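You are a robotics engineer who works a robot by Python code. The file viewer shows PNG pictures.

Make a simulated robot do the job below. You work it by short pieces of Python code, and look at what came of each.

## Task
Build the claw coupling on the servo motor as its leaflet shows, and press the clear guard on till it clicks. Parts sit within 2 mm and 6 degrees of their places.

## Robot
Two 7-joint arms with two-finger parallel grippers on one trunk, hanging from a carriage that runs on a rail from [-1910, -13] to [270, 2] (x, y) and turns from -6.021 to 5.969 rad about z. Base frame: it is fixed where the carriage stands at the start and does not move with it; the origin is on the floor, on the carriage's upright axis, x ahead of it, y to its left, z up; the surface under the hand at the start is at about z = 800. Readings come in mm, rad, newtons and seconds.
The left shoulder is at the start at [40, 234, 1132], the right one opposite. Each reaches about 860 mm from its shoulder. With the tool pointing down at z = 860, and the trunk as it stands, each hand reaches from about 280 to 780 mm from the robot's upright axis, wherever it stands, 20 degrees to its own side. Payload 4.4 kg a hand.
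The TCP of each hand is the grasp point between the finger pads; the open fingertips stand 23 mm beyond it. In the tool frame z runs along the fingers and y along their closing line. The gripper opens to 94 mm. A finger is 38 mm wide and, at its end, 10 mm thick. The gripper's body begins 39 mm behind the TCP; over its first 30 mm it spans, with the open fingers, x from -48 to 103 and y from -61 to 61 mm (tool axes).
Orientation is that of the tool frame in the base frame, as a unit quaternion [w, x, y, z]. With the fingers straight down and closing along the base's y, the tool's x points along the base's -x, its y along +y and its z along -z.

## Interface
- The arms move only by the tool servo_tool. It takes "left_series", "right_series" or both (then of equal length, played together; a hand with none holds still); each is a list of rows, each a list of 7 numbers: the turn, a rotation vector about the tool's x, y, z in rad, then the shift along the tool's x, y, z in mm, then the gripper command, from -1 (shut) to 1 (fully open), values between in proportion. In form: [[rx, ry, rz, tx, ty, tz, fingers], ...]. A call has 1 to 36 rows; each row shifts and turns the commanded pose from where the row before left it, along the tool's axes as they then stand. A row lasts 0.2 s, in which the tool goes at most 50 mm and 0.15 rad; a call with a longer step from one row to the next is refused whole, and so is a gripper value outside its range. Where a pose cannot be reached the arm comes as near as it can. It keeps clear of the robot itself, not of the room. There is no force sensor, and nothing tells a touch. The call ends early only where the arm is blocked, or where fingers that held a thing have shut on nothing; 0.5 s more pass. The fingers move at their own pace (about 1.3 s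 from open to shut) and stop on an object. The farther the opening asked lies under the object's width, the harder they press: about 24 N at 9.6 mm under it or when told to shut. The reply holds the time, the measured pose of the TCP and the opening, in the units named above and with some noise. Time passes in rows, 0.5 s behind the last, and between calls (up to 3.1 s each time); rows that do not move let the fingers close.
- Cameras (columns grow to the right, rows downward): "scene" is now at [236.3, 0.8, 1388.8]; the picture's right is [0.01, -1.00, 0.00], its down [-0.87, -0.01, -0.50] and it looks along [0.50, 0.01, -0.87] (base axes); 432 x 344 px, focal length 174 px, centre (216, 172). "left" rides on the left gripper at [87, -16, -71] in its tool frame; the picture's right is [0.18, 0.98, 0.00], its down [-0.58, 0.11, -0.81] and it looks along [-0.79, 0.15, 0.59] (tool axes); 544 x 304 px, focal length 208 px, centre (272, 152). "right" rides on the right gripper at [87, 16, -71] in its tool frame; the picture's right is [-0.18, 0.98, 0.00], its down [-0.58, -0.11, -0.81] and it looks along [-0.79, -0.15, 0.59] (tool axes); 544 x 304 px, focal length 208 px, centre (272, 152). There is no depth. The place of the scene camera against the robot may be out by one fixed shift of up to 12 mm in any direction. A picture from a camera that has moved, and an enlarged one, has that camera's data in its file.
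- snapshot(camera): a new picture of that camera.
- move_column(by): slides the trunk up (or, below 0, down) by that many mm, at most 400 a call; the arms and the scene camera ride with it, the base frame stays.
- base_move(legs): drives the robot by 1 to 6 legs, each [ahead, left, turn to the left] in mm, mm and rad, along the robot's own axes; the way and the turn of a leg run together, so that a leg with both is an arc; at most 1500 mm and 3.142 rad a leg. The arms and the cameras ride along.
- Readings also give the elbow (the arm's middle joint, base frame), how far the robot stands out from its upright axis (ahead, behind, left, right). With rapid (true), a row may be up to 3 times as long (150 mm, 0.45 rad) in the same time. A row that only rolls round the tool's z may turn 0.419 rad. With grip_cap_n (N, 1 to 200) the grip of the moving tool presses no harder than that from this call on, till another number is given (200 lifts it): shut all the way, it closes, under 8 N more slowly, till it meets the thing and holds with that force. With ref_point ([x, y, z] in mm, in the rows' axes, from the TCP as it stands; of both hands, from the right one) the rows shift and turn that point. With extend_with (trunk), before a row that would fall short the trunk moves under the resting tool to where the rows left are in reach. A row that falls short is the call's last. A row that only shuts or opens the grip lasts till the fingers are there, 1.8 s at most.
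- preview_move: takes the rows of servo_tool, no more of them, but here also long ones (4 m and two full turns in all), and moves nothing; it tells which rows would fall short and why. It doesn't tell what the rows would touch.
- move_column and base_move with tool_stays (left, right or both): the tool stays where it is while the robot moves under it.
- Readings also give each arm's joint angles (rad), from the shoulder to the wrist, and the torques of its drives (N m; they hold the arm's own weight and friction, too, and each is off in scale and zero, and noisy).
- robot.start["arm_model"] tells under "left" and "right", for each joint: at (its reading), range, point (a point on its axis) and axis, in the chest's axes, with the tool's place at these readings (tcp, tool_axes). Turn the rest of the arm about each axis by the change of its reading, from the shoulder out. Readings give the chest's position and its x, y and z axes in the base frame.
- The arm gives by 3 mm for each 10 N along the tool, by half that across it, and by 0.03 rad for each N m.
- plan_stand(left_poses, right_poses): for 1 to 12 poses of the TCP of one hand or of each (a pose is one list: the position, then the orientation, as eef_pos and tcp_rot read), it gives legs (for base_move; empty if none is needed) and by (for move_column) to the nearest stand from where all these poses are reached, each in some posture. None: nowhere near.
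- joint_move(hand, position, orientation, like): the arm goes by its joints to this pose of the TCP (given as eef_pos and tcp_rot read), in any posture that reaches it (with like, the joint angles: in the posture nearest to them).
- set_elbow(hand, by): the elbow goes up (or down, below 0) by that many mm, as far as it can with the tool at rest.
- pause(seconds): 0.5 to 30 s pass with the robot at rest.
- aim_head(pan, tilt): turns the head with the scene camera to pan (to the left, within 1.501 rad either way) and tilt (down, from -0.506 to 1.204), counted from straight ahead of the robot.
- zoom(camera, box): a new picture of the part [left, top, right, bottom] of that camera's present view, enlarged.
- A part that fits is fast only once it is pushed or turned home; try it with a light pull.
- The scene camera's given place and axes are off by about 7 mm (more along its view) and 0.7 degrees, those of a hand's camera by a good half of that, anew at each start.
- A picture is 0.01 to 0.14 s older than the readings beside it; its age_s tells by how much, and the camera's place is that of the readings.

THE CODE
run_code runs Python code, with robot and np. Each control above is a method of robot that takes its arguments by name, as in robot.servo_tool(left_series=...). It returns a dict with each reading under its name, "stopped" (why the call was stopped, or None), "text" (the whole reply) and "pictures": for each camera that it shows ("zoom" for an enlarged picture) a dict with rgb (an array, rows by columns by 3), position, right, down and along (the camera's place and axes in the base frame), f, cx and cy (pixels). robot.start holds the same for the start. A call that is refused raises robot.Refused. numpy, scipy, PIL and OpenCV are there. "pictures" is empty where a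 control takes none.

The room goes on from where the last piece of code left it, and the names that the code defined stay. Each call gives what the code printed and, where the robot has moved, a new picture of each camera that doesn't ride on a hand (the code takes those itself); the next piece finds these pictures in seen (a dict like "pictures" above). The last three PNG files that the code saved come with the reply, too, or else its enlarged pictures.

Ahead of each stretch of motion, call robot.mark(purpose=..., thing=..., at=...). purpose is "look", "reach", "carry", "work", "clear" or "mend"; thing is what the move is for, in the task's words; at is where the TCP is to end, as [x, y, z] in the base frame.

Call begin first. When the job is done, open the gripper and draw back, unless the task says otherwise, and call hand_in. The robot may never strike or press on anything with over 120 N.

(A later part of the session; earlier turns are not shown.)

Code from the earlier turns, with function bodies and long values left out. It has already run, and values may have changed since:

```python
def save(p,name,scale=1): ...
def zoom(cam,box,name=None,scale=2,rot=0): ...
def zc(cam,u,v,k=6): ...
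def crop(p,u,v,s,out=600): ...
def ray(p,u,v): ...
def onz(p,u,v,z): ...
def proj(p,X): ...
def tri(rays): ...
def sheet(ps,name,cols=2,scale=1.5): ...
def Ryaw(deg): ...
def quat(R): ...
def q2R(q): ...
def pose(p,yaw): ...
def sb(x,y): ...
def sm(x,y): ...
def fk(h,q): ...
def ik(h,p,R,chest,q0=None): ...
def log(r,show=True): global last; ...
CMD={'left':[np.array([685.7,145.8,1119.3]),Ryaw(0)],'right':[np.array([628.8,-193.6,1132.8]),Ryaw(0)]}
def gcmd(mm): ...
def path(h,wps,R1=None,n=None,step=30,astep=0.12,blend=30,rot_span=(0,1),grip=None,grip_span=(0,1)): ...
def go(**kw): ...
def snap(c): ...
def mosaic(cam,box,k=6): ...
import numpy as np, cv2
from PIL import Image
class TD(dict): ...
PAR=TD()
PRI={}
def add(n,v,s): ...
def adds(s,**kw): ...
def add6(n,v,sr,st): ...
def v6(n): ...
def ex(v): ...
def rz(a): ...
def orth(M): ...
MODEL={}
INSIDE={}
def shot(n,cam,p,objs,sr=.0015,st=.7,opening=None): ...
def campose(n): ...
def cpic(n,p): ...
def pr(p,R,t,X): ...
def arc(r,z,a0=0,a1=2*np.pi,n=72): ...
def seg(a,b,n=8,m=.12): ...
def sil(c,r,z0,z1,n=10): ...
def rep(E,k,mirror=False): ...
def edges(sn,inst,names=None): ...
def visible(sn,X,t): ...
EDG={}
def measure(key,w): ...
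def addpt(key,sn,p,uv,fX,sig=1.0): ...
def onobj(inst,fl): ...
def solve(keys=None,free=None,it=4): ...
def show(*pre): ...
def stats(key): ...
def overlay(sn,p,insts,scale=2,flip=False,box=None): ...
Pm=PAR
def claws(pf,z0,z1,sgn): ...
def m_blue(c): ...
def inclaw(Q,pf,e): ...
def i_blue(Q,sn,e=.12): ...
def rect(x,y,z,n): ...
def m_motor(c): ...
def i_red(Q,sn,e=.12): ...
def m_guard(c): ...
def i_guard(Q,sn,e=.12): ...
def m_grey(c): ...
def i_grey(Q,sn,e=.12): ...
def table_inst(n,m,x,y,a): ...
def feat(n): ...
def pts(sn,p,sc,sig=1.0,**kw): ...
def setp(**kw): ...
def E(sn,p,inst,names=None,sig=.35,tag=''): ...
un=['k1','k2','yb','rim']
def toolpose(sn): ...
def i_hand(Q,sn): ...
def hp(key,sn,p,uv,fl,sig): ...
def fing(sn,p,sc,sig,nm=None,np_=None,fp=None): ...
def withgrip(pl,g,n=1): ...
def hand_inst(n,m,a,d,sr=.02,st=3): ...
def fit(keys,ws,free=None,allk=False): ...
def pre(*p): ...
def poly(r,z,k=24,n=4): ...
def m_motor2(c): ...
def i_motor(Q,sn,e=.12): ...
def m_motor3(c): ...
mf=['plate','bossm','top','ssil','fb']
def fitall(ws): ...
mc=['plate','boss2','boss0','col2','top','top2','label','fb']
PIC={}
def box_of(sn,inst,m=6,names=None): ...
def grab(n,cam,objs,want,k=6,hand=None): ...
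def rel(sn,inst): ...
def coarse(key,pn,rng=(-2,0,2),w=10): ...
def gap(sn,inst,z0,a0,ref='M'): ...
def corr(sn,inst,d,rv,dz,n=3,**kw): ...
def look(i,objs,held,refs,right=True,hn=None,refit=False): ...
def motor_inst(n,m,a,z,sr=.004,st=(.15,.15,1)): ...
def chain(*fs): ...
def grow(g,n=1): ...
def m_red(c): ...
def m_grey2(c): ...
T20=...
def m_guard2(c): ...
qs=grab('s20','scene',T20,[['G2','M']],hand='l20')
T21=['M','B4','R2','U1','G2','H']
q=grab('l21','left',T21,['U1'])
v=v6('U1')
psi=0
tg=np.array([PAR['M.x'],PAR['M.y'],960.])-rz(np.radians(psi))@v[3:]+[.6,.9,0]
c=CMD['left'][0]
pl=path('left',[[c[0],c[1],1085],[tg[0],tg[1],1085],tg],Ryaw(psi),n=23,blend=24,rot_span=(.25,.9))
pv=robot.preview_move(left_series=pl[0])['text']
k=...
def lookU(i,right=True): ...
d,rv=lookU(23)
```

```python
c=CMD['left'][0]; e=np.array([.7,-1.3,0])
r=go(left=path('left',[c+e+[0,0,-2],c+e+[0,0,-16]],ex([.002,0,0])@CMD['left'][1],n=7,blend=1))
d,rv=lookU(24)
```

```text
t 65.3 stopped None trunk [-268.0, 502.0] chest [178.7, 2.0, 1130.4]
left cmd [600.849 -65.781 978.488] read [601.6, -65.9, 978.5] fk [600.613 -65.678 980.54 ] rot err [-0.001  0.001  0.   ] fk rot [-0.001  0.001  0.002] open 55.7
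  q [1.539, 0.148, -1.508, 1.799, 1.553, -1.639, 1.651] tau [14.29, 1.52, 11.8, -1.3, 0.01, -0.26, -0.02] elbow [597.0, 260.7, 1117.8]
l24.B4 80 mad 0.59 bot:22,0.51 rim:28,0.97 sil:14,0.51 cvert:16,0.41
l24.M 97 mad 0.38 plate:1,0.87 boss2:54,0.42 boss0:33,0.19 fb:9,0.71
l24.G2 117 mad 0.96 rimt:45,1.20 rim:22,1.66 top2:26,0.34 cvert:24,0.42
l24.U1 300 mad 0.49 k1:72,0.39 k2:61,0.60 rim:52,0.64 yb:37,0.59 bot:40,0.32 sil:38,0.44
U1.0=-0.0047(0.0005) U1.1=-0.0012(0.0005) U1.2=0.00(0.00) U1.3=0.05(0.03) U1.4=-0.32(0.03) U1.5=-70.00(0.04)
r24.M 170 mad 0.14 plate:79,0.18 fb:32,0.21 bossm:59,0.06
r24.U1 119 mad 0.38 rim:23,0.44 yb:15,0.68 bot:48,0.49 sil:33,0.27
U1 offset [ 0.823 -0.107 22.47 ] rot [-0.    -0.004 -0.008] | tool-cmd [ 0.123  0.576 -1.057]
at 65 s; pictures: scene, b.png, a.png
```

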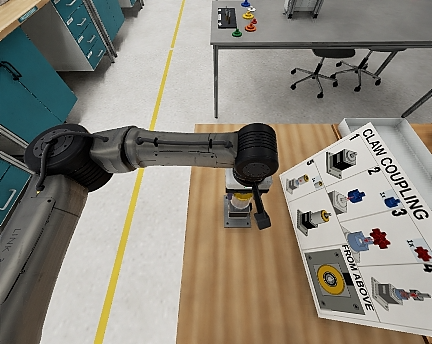

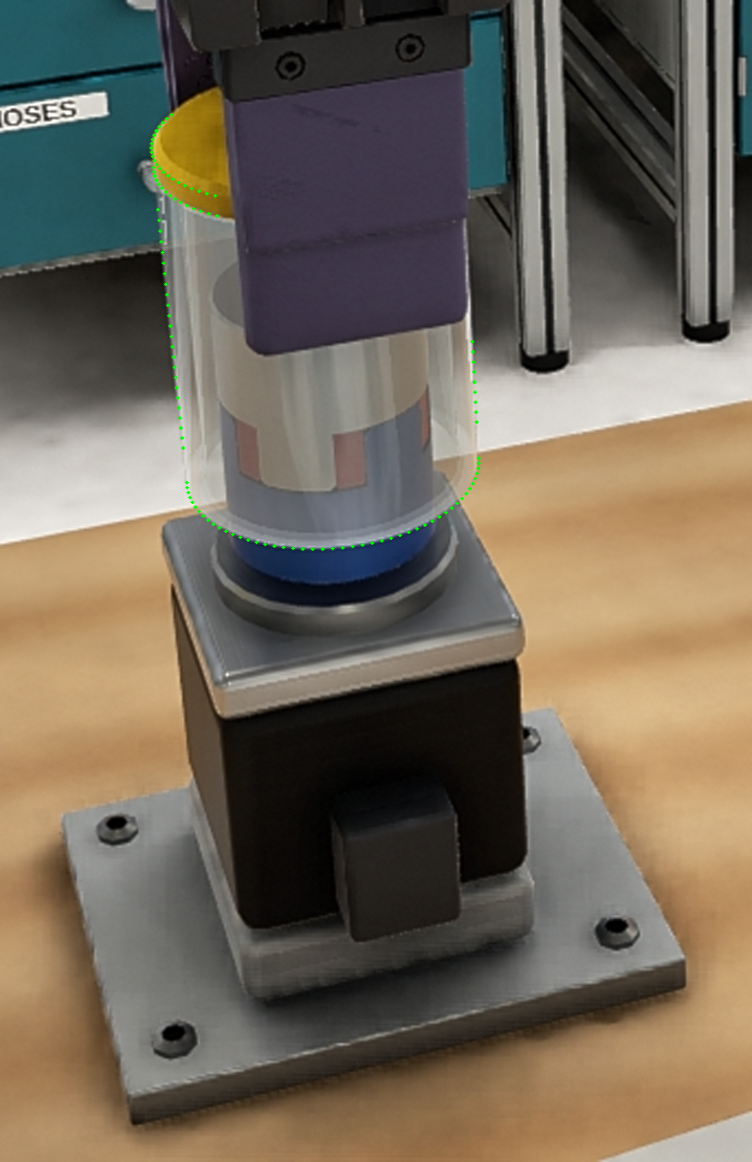

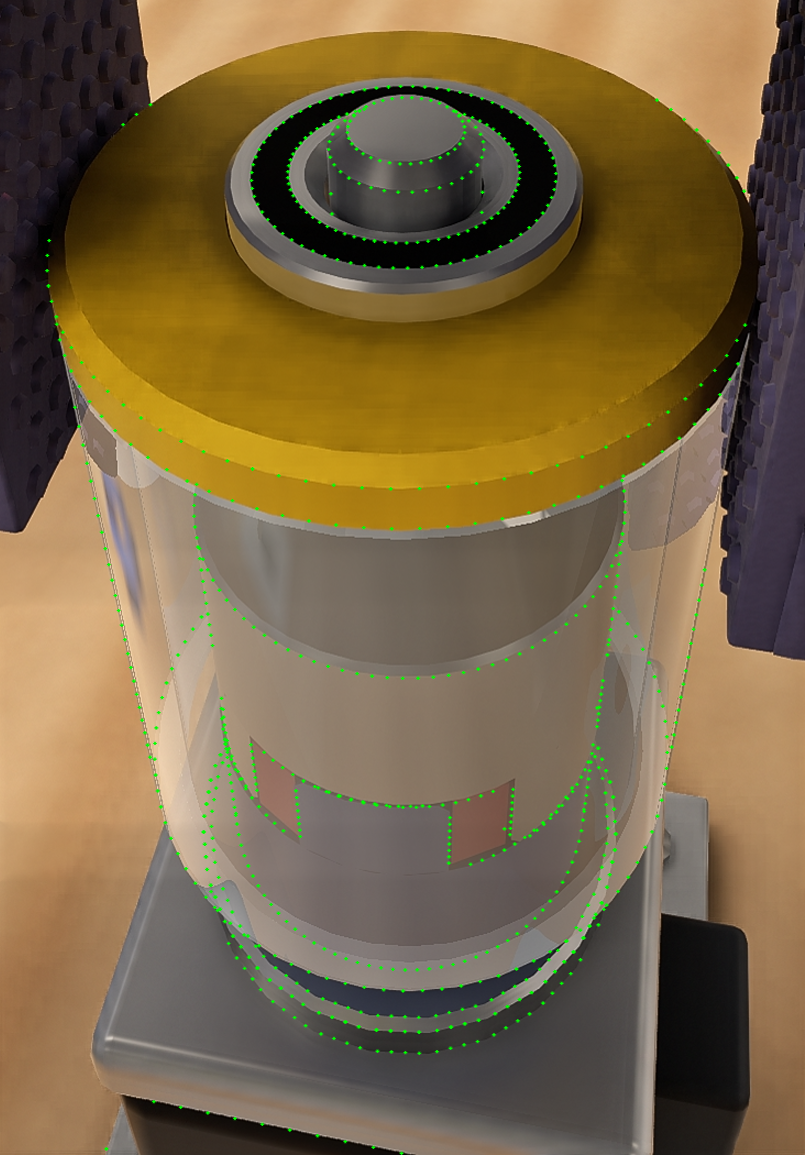

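```python
c=CMD['left'][0]; e=np.array([-.4,.2,0])
robot.mark(purpose='work',thing='clear guard',at=[600.5,-65,955.])
r=go(left=path('left',[c+e+[0,0,-8],c+e+[0,0,-29]],n=10,blend=3))
d,rv=lookU(25)
```

```text
t 67.5 stopped None trunk [-268.0, 502.0] chest [178.9, 2.5, 1130.7]
left cmd [600.449 -65.581 949.488] read [599.1, -66.2, 956.5] fk [599.329 -65.927 957.339] rot err [-0.001  0.001  0.   ] fk rot [0.001 0.002 0.   ] open 55.7
  q [1.504, 0.148, -1.536, 1.801, 1.513, -1.616, 1.651] tau [10.43, 1.36, 6.86, -2.6, -0.51, 0.25, -0.03] elbow [594.8, 261.0, 1105.0]
l25.B4 84 mad 0.73 bot:24,0.49 rim:30,1.02 sil:14,0.23 cvert:16,0.78
l25.M 110 mad 0.24 plate:3,0.13 boss2:56,0.18 boss0:35,0.77 fb:16,0.13
l25.G2 42 mad 0.56 rim:18,0.56 cvert:24,0.53
l25.U1 279 mad 0.52 k1:58,0.45 k2:54,0.65 rim:52,0.60 yb:37,0.65 bot:40,0.36 sil:38,0.48
U1.0=-0.0044(0.0005) U1.1=-0.0023(0.0005) U1.2=0.00(0.00) U1.3=0.12(0.03) U1.4=-0.29(0.03) U1.5=-69.99(0.04)
r25.M 111 mad 0.19 plate:79,0.22 fb:32,0.14
r25.U1 117 mad 0.22 rim:23,0.11 yb:15,0.33 bot:48,0.22 sil:31,0.19
U1 offset [0.018 0.034 0.77 ] rot [ 0.001 -0.001 -0.01 ] | tool-cmd [-0.045  0.397  6.233]
at 68 s; pictures: scene, b.png, a.png
```

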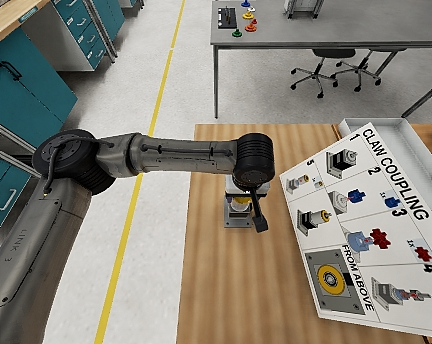

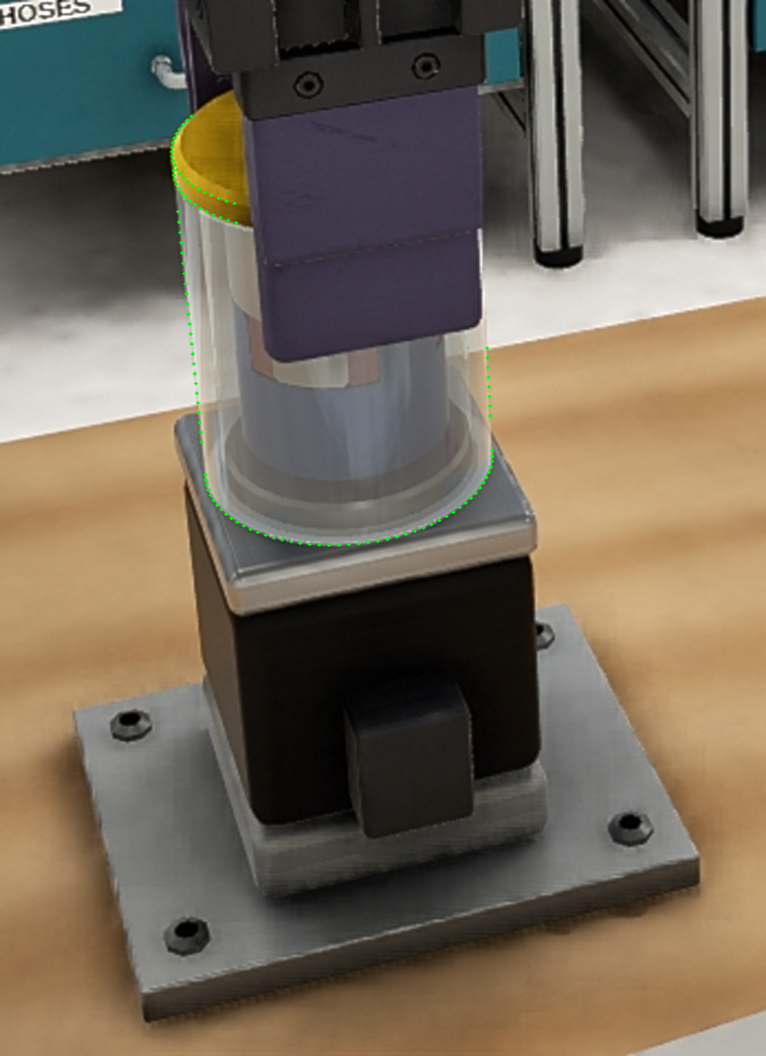

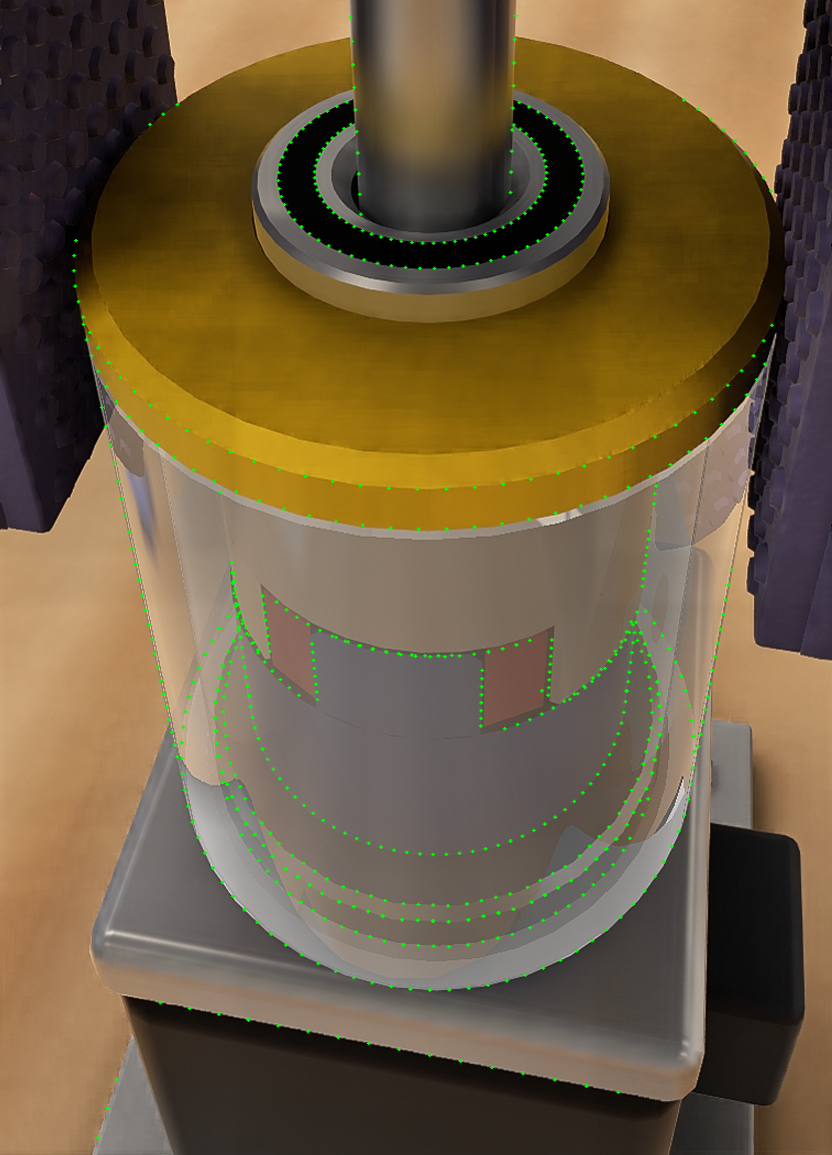

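```python
c=CMD['left'][0]
r=go(left=path('left',[c+[0,0,-5.5]],n=3))
d,rv=lookU(26)
```

```text
t 68.3 stopped None trunk [-268.0, 502.0] chest [181.6, 1.9, 1130.9]
left cmd [600.449 -65.581 943.988] read [599.2, -66.2, 956.3] fk [599.615 -65.282 957.688] rot err [-0.005 -0.003 -0.002] fk rot [-0.005 -0.002  0.002] open 55.7
  q [1.503, 0.152, -1.534, 1.806, 1.508, -1.613, 1.653] tau [7.83, 2.33, 1.59, -2.52, -0.54, 0.16, 0.01] elbow [596.7, 262.0, 1108.4]
l26.B4 83 mad 0.73 bot:23,0.51 rim:30,1.09 sil:14,0.30 cvert:16,0.95
l26.M 109 mad 0.21 plate:3,0.25 boss2:55,0.16 boss0:35,0.79 fb:16,0.19
l26.G2 46 mad 0.78 rim:22,1.48 cvert:24,0.34
l26.U1 282 mad 0.53 k1:59,0.44 k2:55,0.67 rim:52,0.59 yb:37,0.64 bot:40,0.34 sil:39,0.49
U1.0=0.0007(0.0005) U1.1=-0.0002(0.0005) U1.2=0.00(0.00) U1.3=-0.06(0.03) U1.4=0.03(0.03) U1.5=-69.82(0.04)
r26.M 111 mad 0.24 plate:79,0.26 fb:32,0.17
r26.U1 116 mad 0.22 rim:22,0.16 yb:15,0.32 bot:48,0.23 sil:31,0.27
U1 offset [0.062 0.042 0.694] rot [ 0.001 -0.003 -0.01 ] | tool-cmd [-0.107  0.457 11.507]
at 68 s; pictures: scene, b.png, a.png
```

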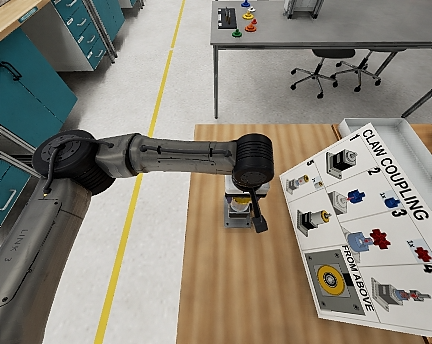

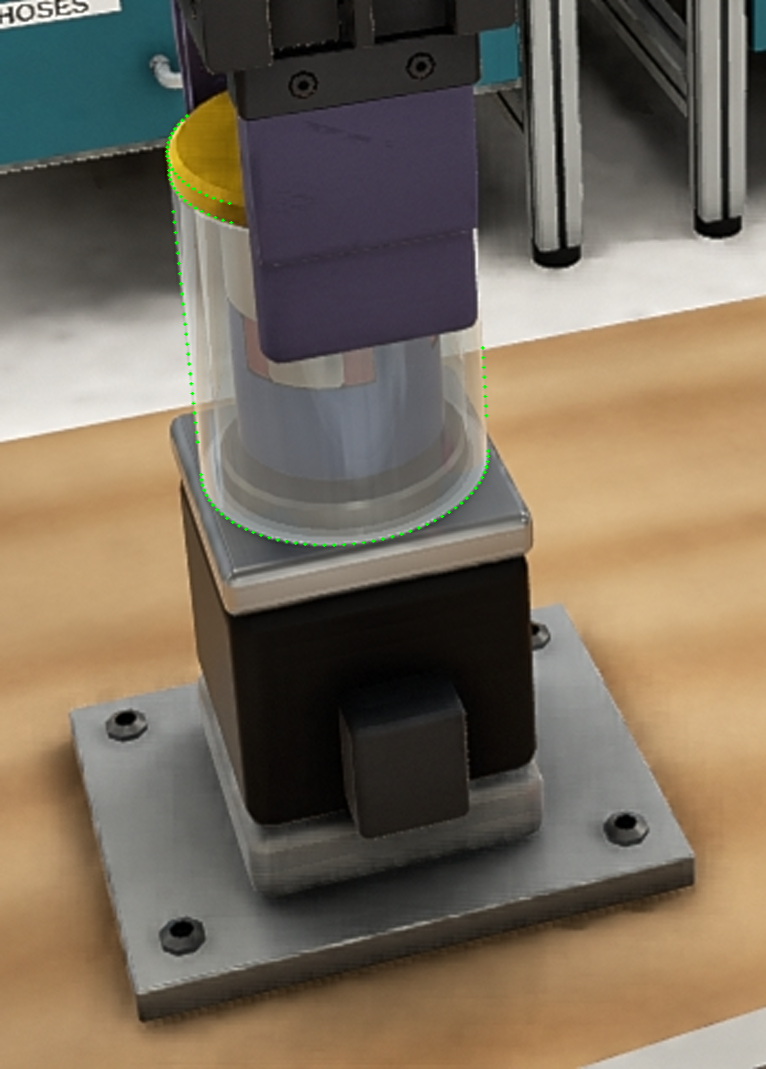

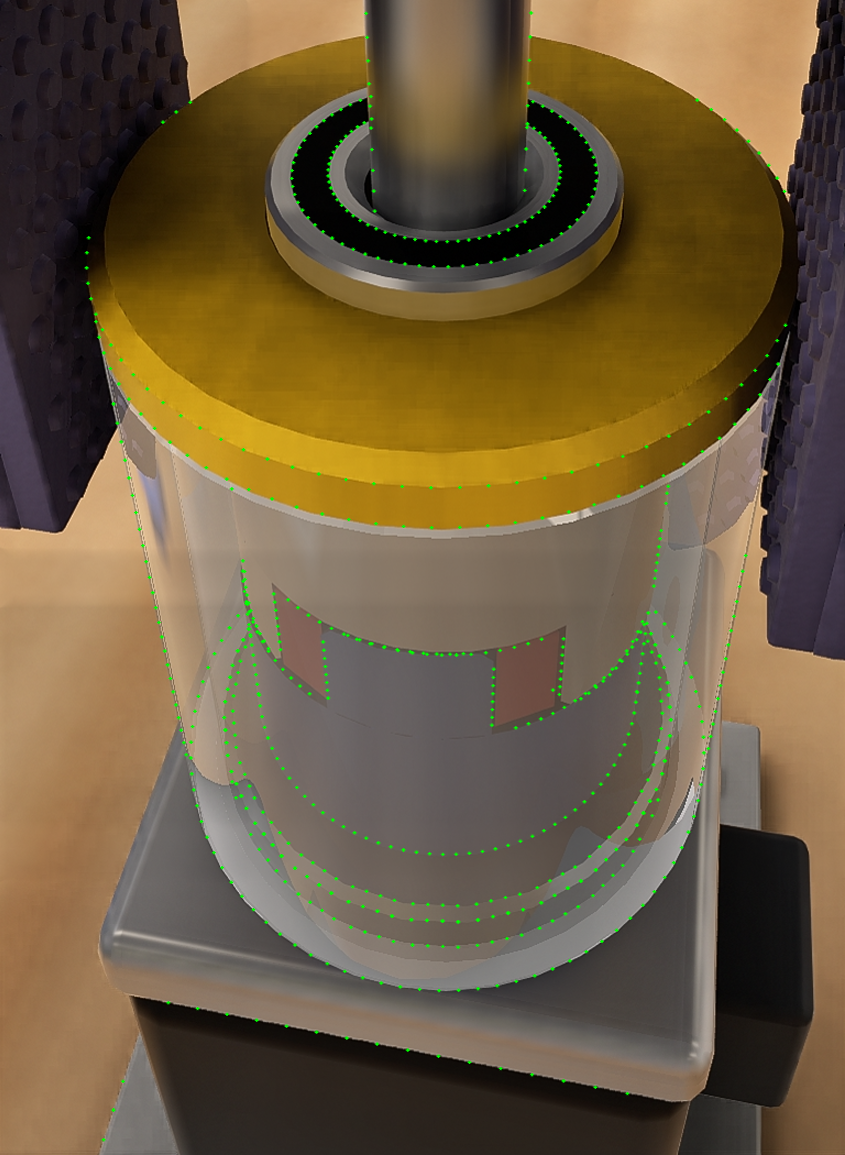

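```python
c=CMD['left'][0]
r=go(left=path('left',[[c[0],c[1],958.3]],n=5))
d,rv=lookU(27)
```

```text
t 69.4 stopped None trunk [-268.0, 502.0] chest [179.0, 1.5, 1130.2]
left cmd [600.449 -65.581 958.3  ] read [599.2, -66.2, 956.3] fk [600.36  -65.343 958.334] rot err [-0.005 -0.003 -0.002] fk rot [-0.005 -0.001  0.001] open 55.7
  q [1.503, 0.152, -1.532, 1.803, 1.51, -1.614, 1.649] tau [15.52, 1.13, 15.33, -0.58, 0.36, -0.14, 0.06] elbow [596.8, 258.8, 1103.9]
l27.B4 85 mad 0.74 bot:24,0.54 rim:30,1.01 sil:15,0.39 cvert:16,0.83
l27.M 110 mad 0.20 plate:3,0.43 boss2:56,0.14 boss0:35,0.79 fb:16,0.19
l27.G2 45 mad 0.44 rim:21,0.95 cvert:24,0.35
l27.U1 282 mad 0.52 k1:59,0.43 k2:55,0.64 rim:52,0.61 yb:37,0.71 bot:40,0.34 sil:39,0.49
U1.0=0.0007(0.0005) U1.1=-0.0001(0.0005) U1.2=0.00(0.00) U1.3=-0.06(0.03) U1.4=0.03(0.03) U1.5=-69.81(0.04)
r27.M 111 mad 0.19 plate:79,0.20 fb:32,0.08
r27.U1 117 mad 0.20 rim:23,0.11 yb:15,0.43 bot:48,0.19 sil:31,0.21
U1 offset [0.045 0.034 0.742] rot [ 0.001 -0.003 -0.01 ] | tool-cmd [-0.109  0.44  -2.772]
at 69 s; pictures: scene, b.png, a.png
```

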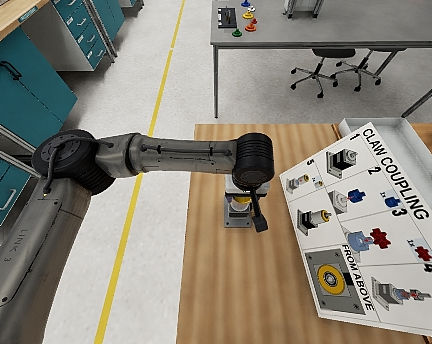

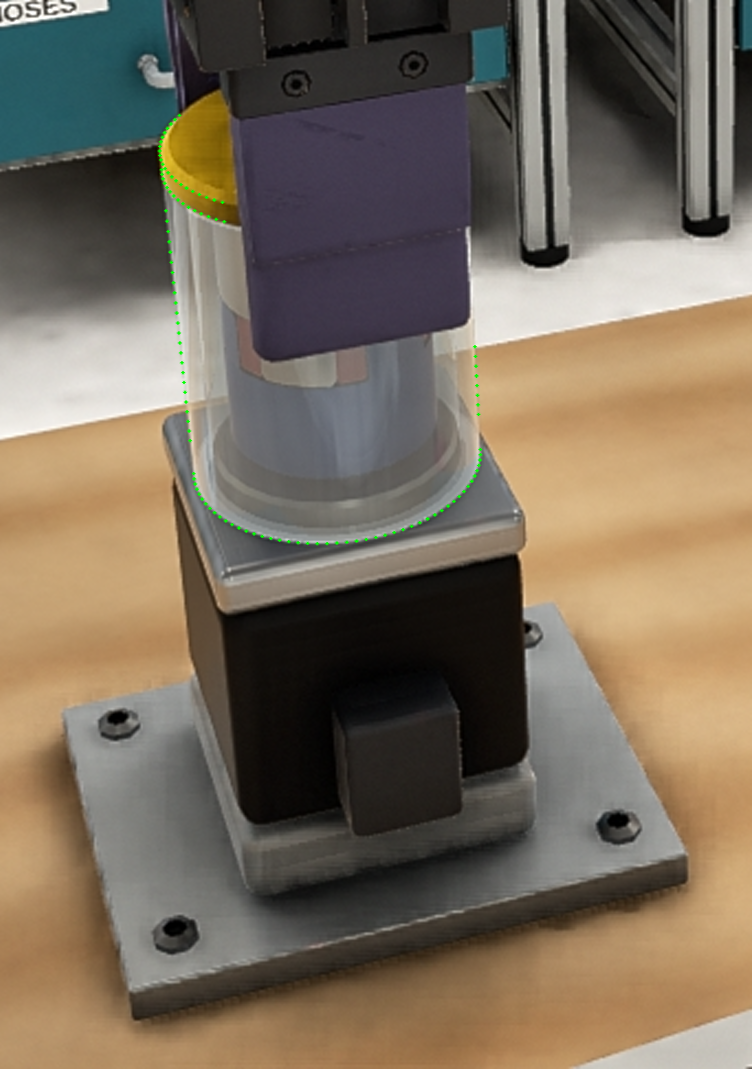

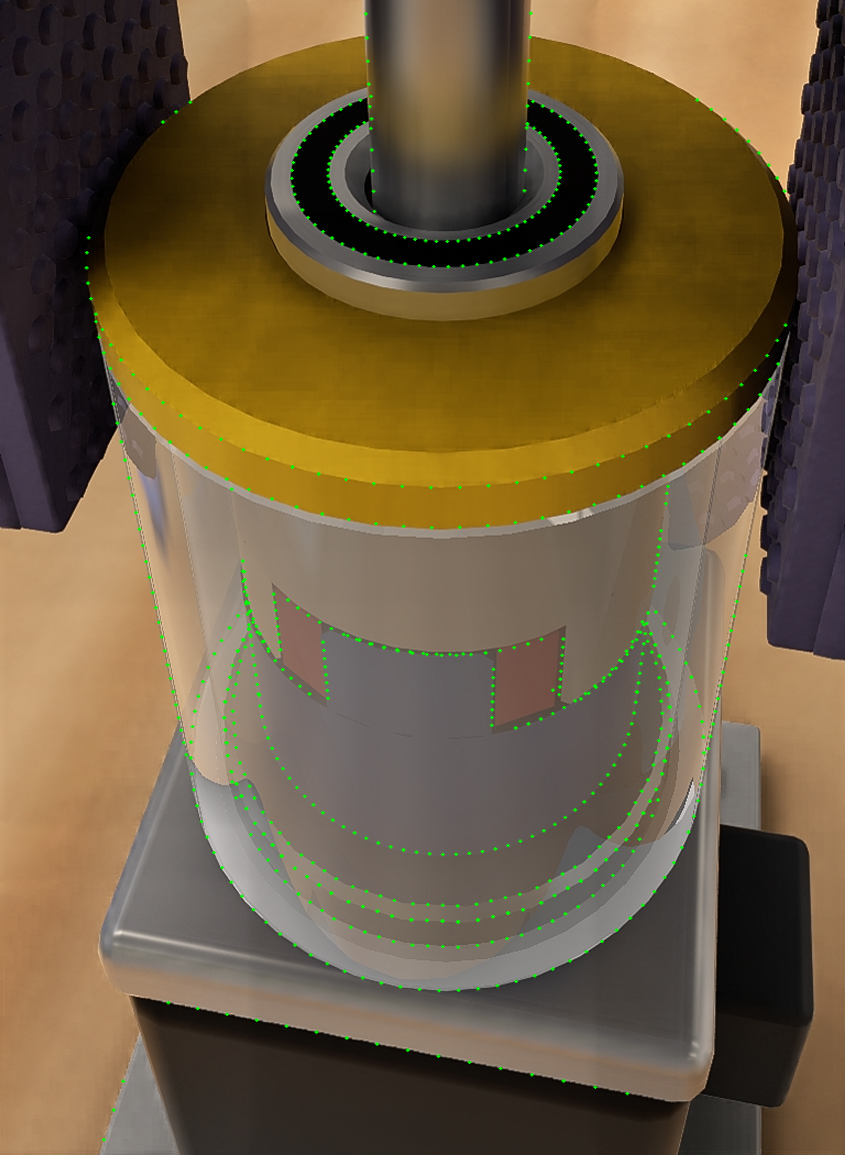

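```python
c=CMD['left'][0]
robot.mark(purpose='clear',thing='clear guard',at=[590,70,1070])
r=go(left=chain(lambda:path('left',[[c[0],c[1],955.6]],n=1),lambda:grow(1.0),lambda:path('left',[[c[0],c[1],1065],[590,70,1070]],n=11,blend=35)))
motor_inst('U2','guard',0,PAR['m_fz']+.7,sr=.02,st=(1,1,2)); PRI['U2.2']=(0,0)
T28=['M','B4','R2','U2','G2']; INSIDE['guard']=i_guard
qr=grab('r28','right',T28,[['U2','M','G2']]); qs=grab('s28','scene',T28,[['U2','M','G2']])
ks=[]
for sn,q in (('r28',qr),('s28',qs)):
    k=E(sn,q['M'],'M',mf); fit([k],(12,8,4),pre(sn)); ks+=[k,E(sn,q['M'],'U2',un),E(sn,q['M'],'G2',['top','top2','ssil'])]
fit(ks,(6,4),pre('r28','s28','U2','G2')); show('U2','G2','m_fz')
sheet([Image.fromarray(qr['M']['rgb']).rotate(180),qs['M']],'a.png',2,2.2)
```

```text
t 73.0 stopped None trunk [-268.0, 502.0] chest [179.2, 1.3, 1129.8]
left cmd [ 590.   70. 1070.] read [588.9, 69.9, 1073.2] fk [ 589.204   69.964 1074.26 ] rot err [ 0.005 -0.001  0.   ] fk rot [ 0.003 -0.002  0.001] open 94.2
  q [1.709, 0.506, -1.414, 2.054, 1.78, -1.719, 1.573] tau [13.38, 1.91, 10.88, -2.9, 0.19, -0.39, -0.06] elbow [559.9, 388.1, 1180.4]
r28.M 111 mad 0.20 plate:79,0.19 fb:32,0.22
s28.M 95 mad 0.16 plate:63,0.18 fb:32,0.15
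r28.M 111 mad 0.20 plate:79,0.18 fb:32,0.24
r28.U2 227 mad 0.26 k1:60,0.34 k2:55,0.22 rim:64,0.13 yb:48,0.32
r28.G2 84 mad 0.15 ssil:26,0.34 top:33,0.10 top2:25,0.12
s28.M 95 mad 0.17 plate:63,0.16 fb:32,0.19
s28.U2 257 mad 0.10 k1:59,0.06 k2:55,0.06 rim:96,0.14 yb:47,0.34
s28.G2 94 mad 0.17 ssil:28,0.23 top:30,0.10 top2:36,0.16
U2.0=0.0047(0.0028) U2.1=-0.0008(0.0023) U2.2=0.00(0.00) U2.3=0.01(0.18) U2.4=0.24(0.24) U2.5=86.31(0.13)
G2.0=0.0022(0.0035) G2.1=-0.0009(0.0037) G2.2=-0.00(0.03) G2.3=0.08(0.24) G2.4=-0.34(0.23) G2.5=115.89(0.15)
m_fz=85.71(0.12)
at 73 s; pictures: scene, a.png
```

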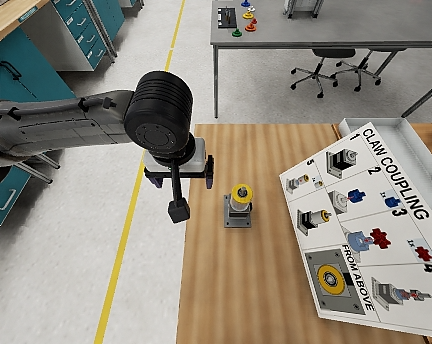

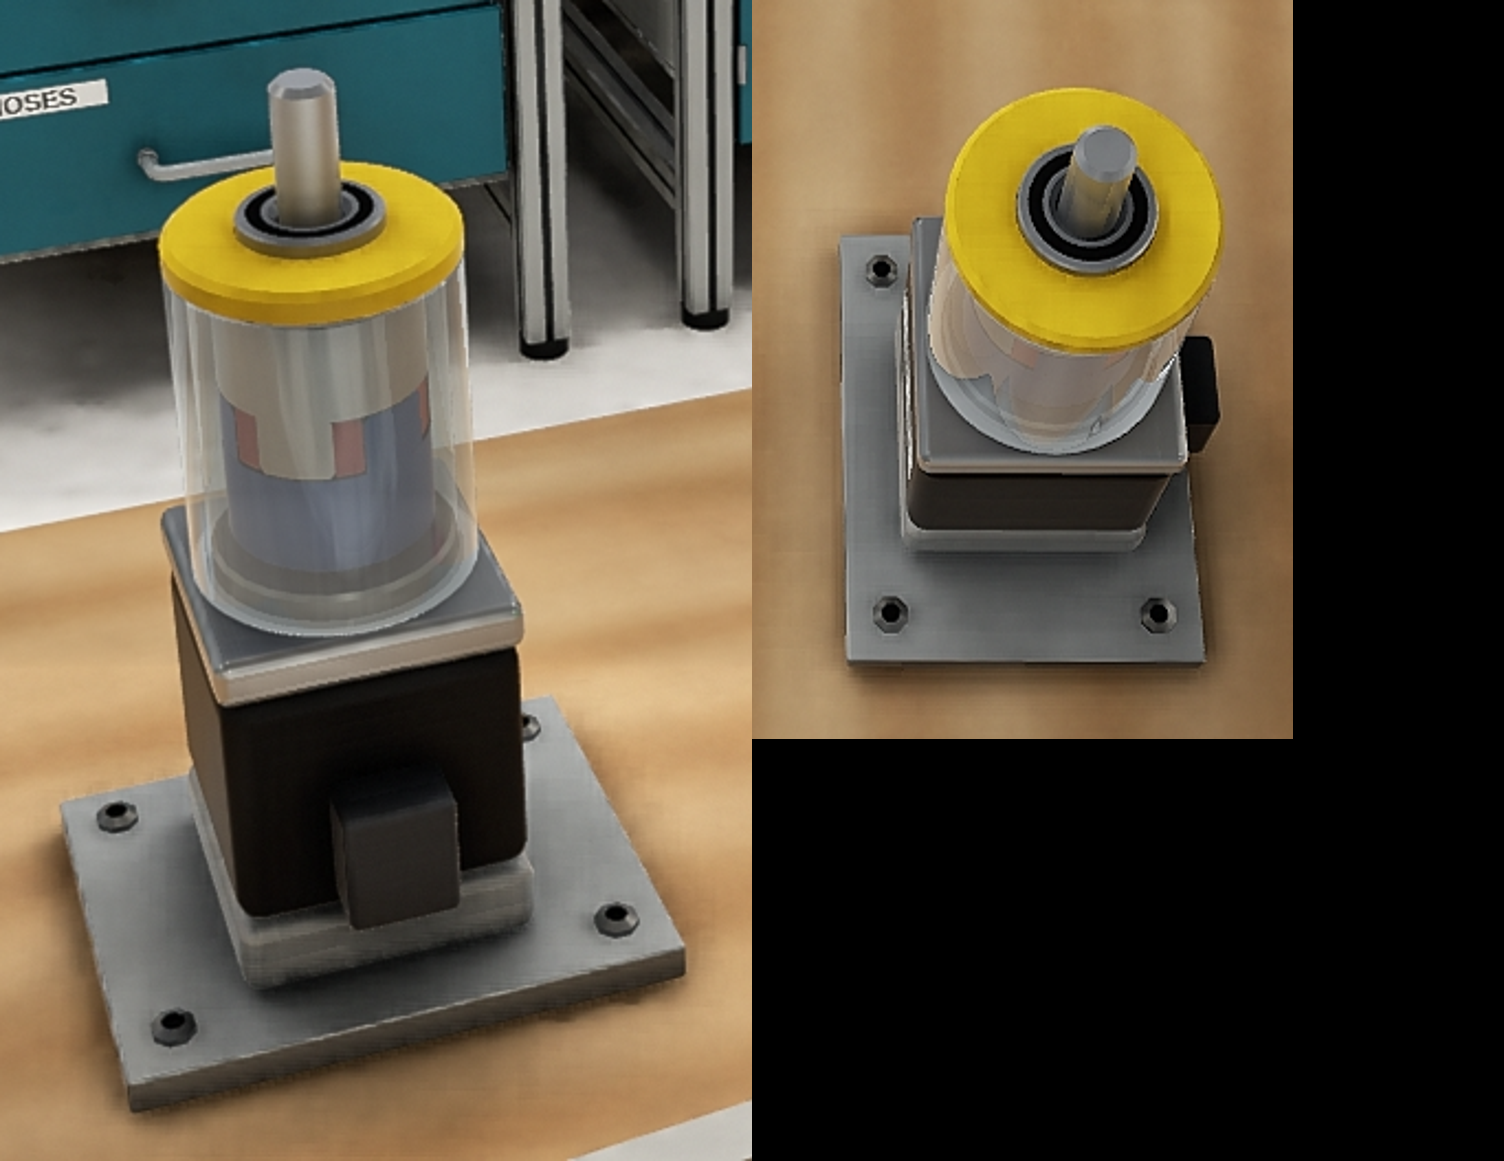

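Request:
hand_in()

```text
Handed in.
```

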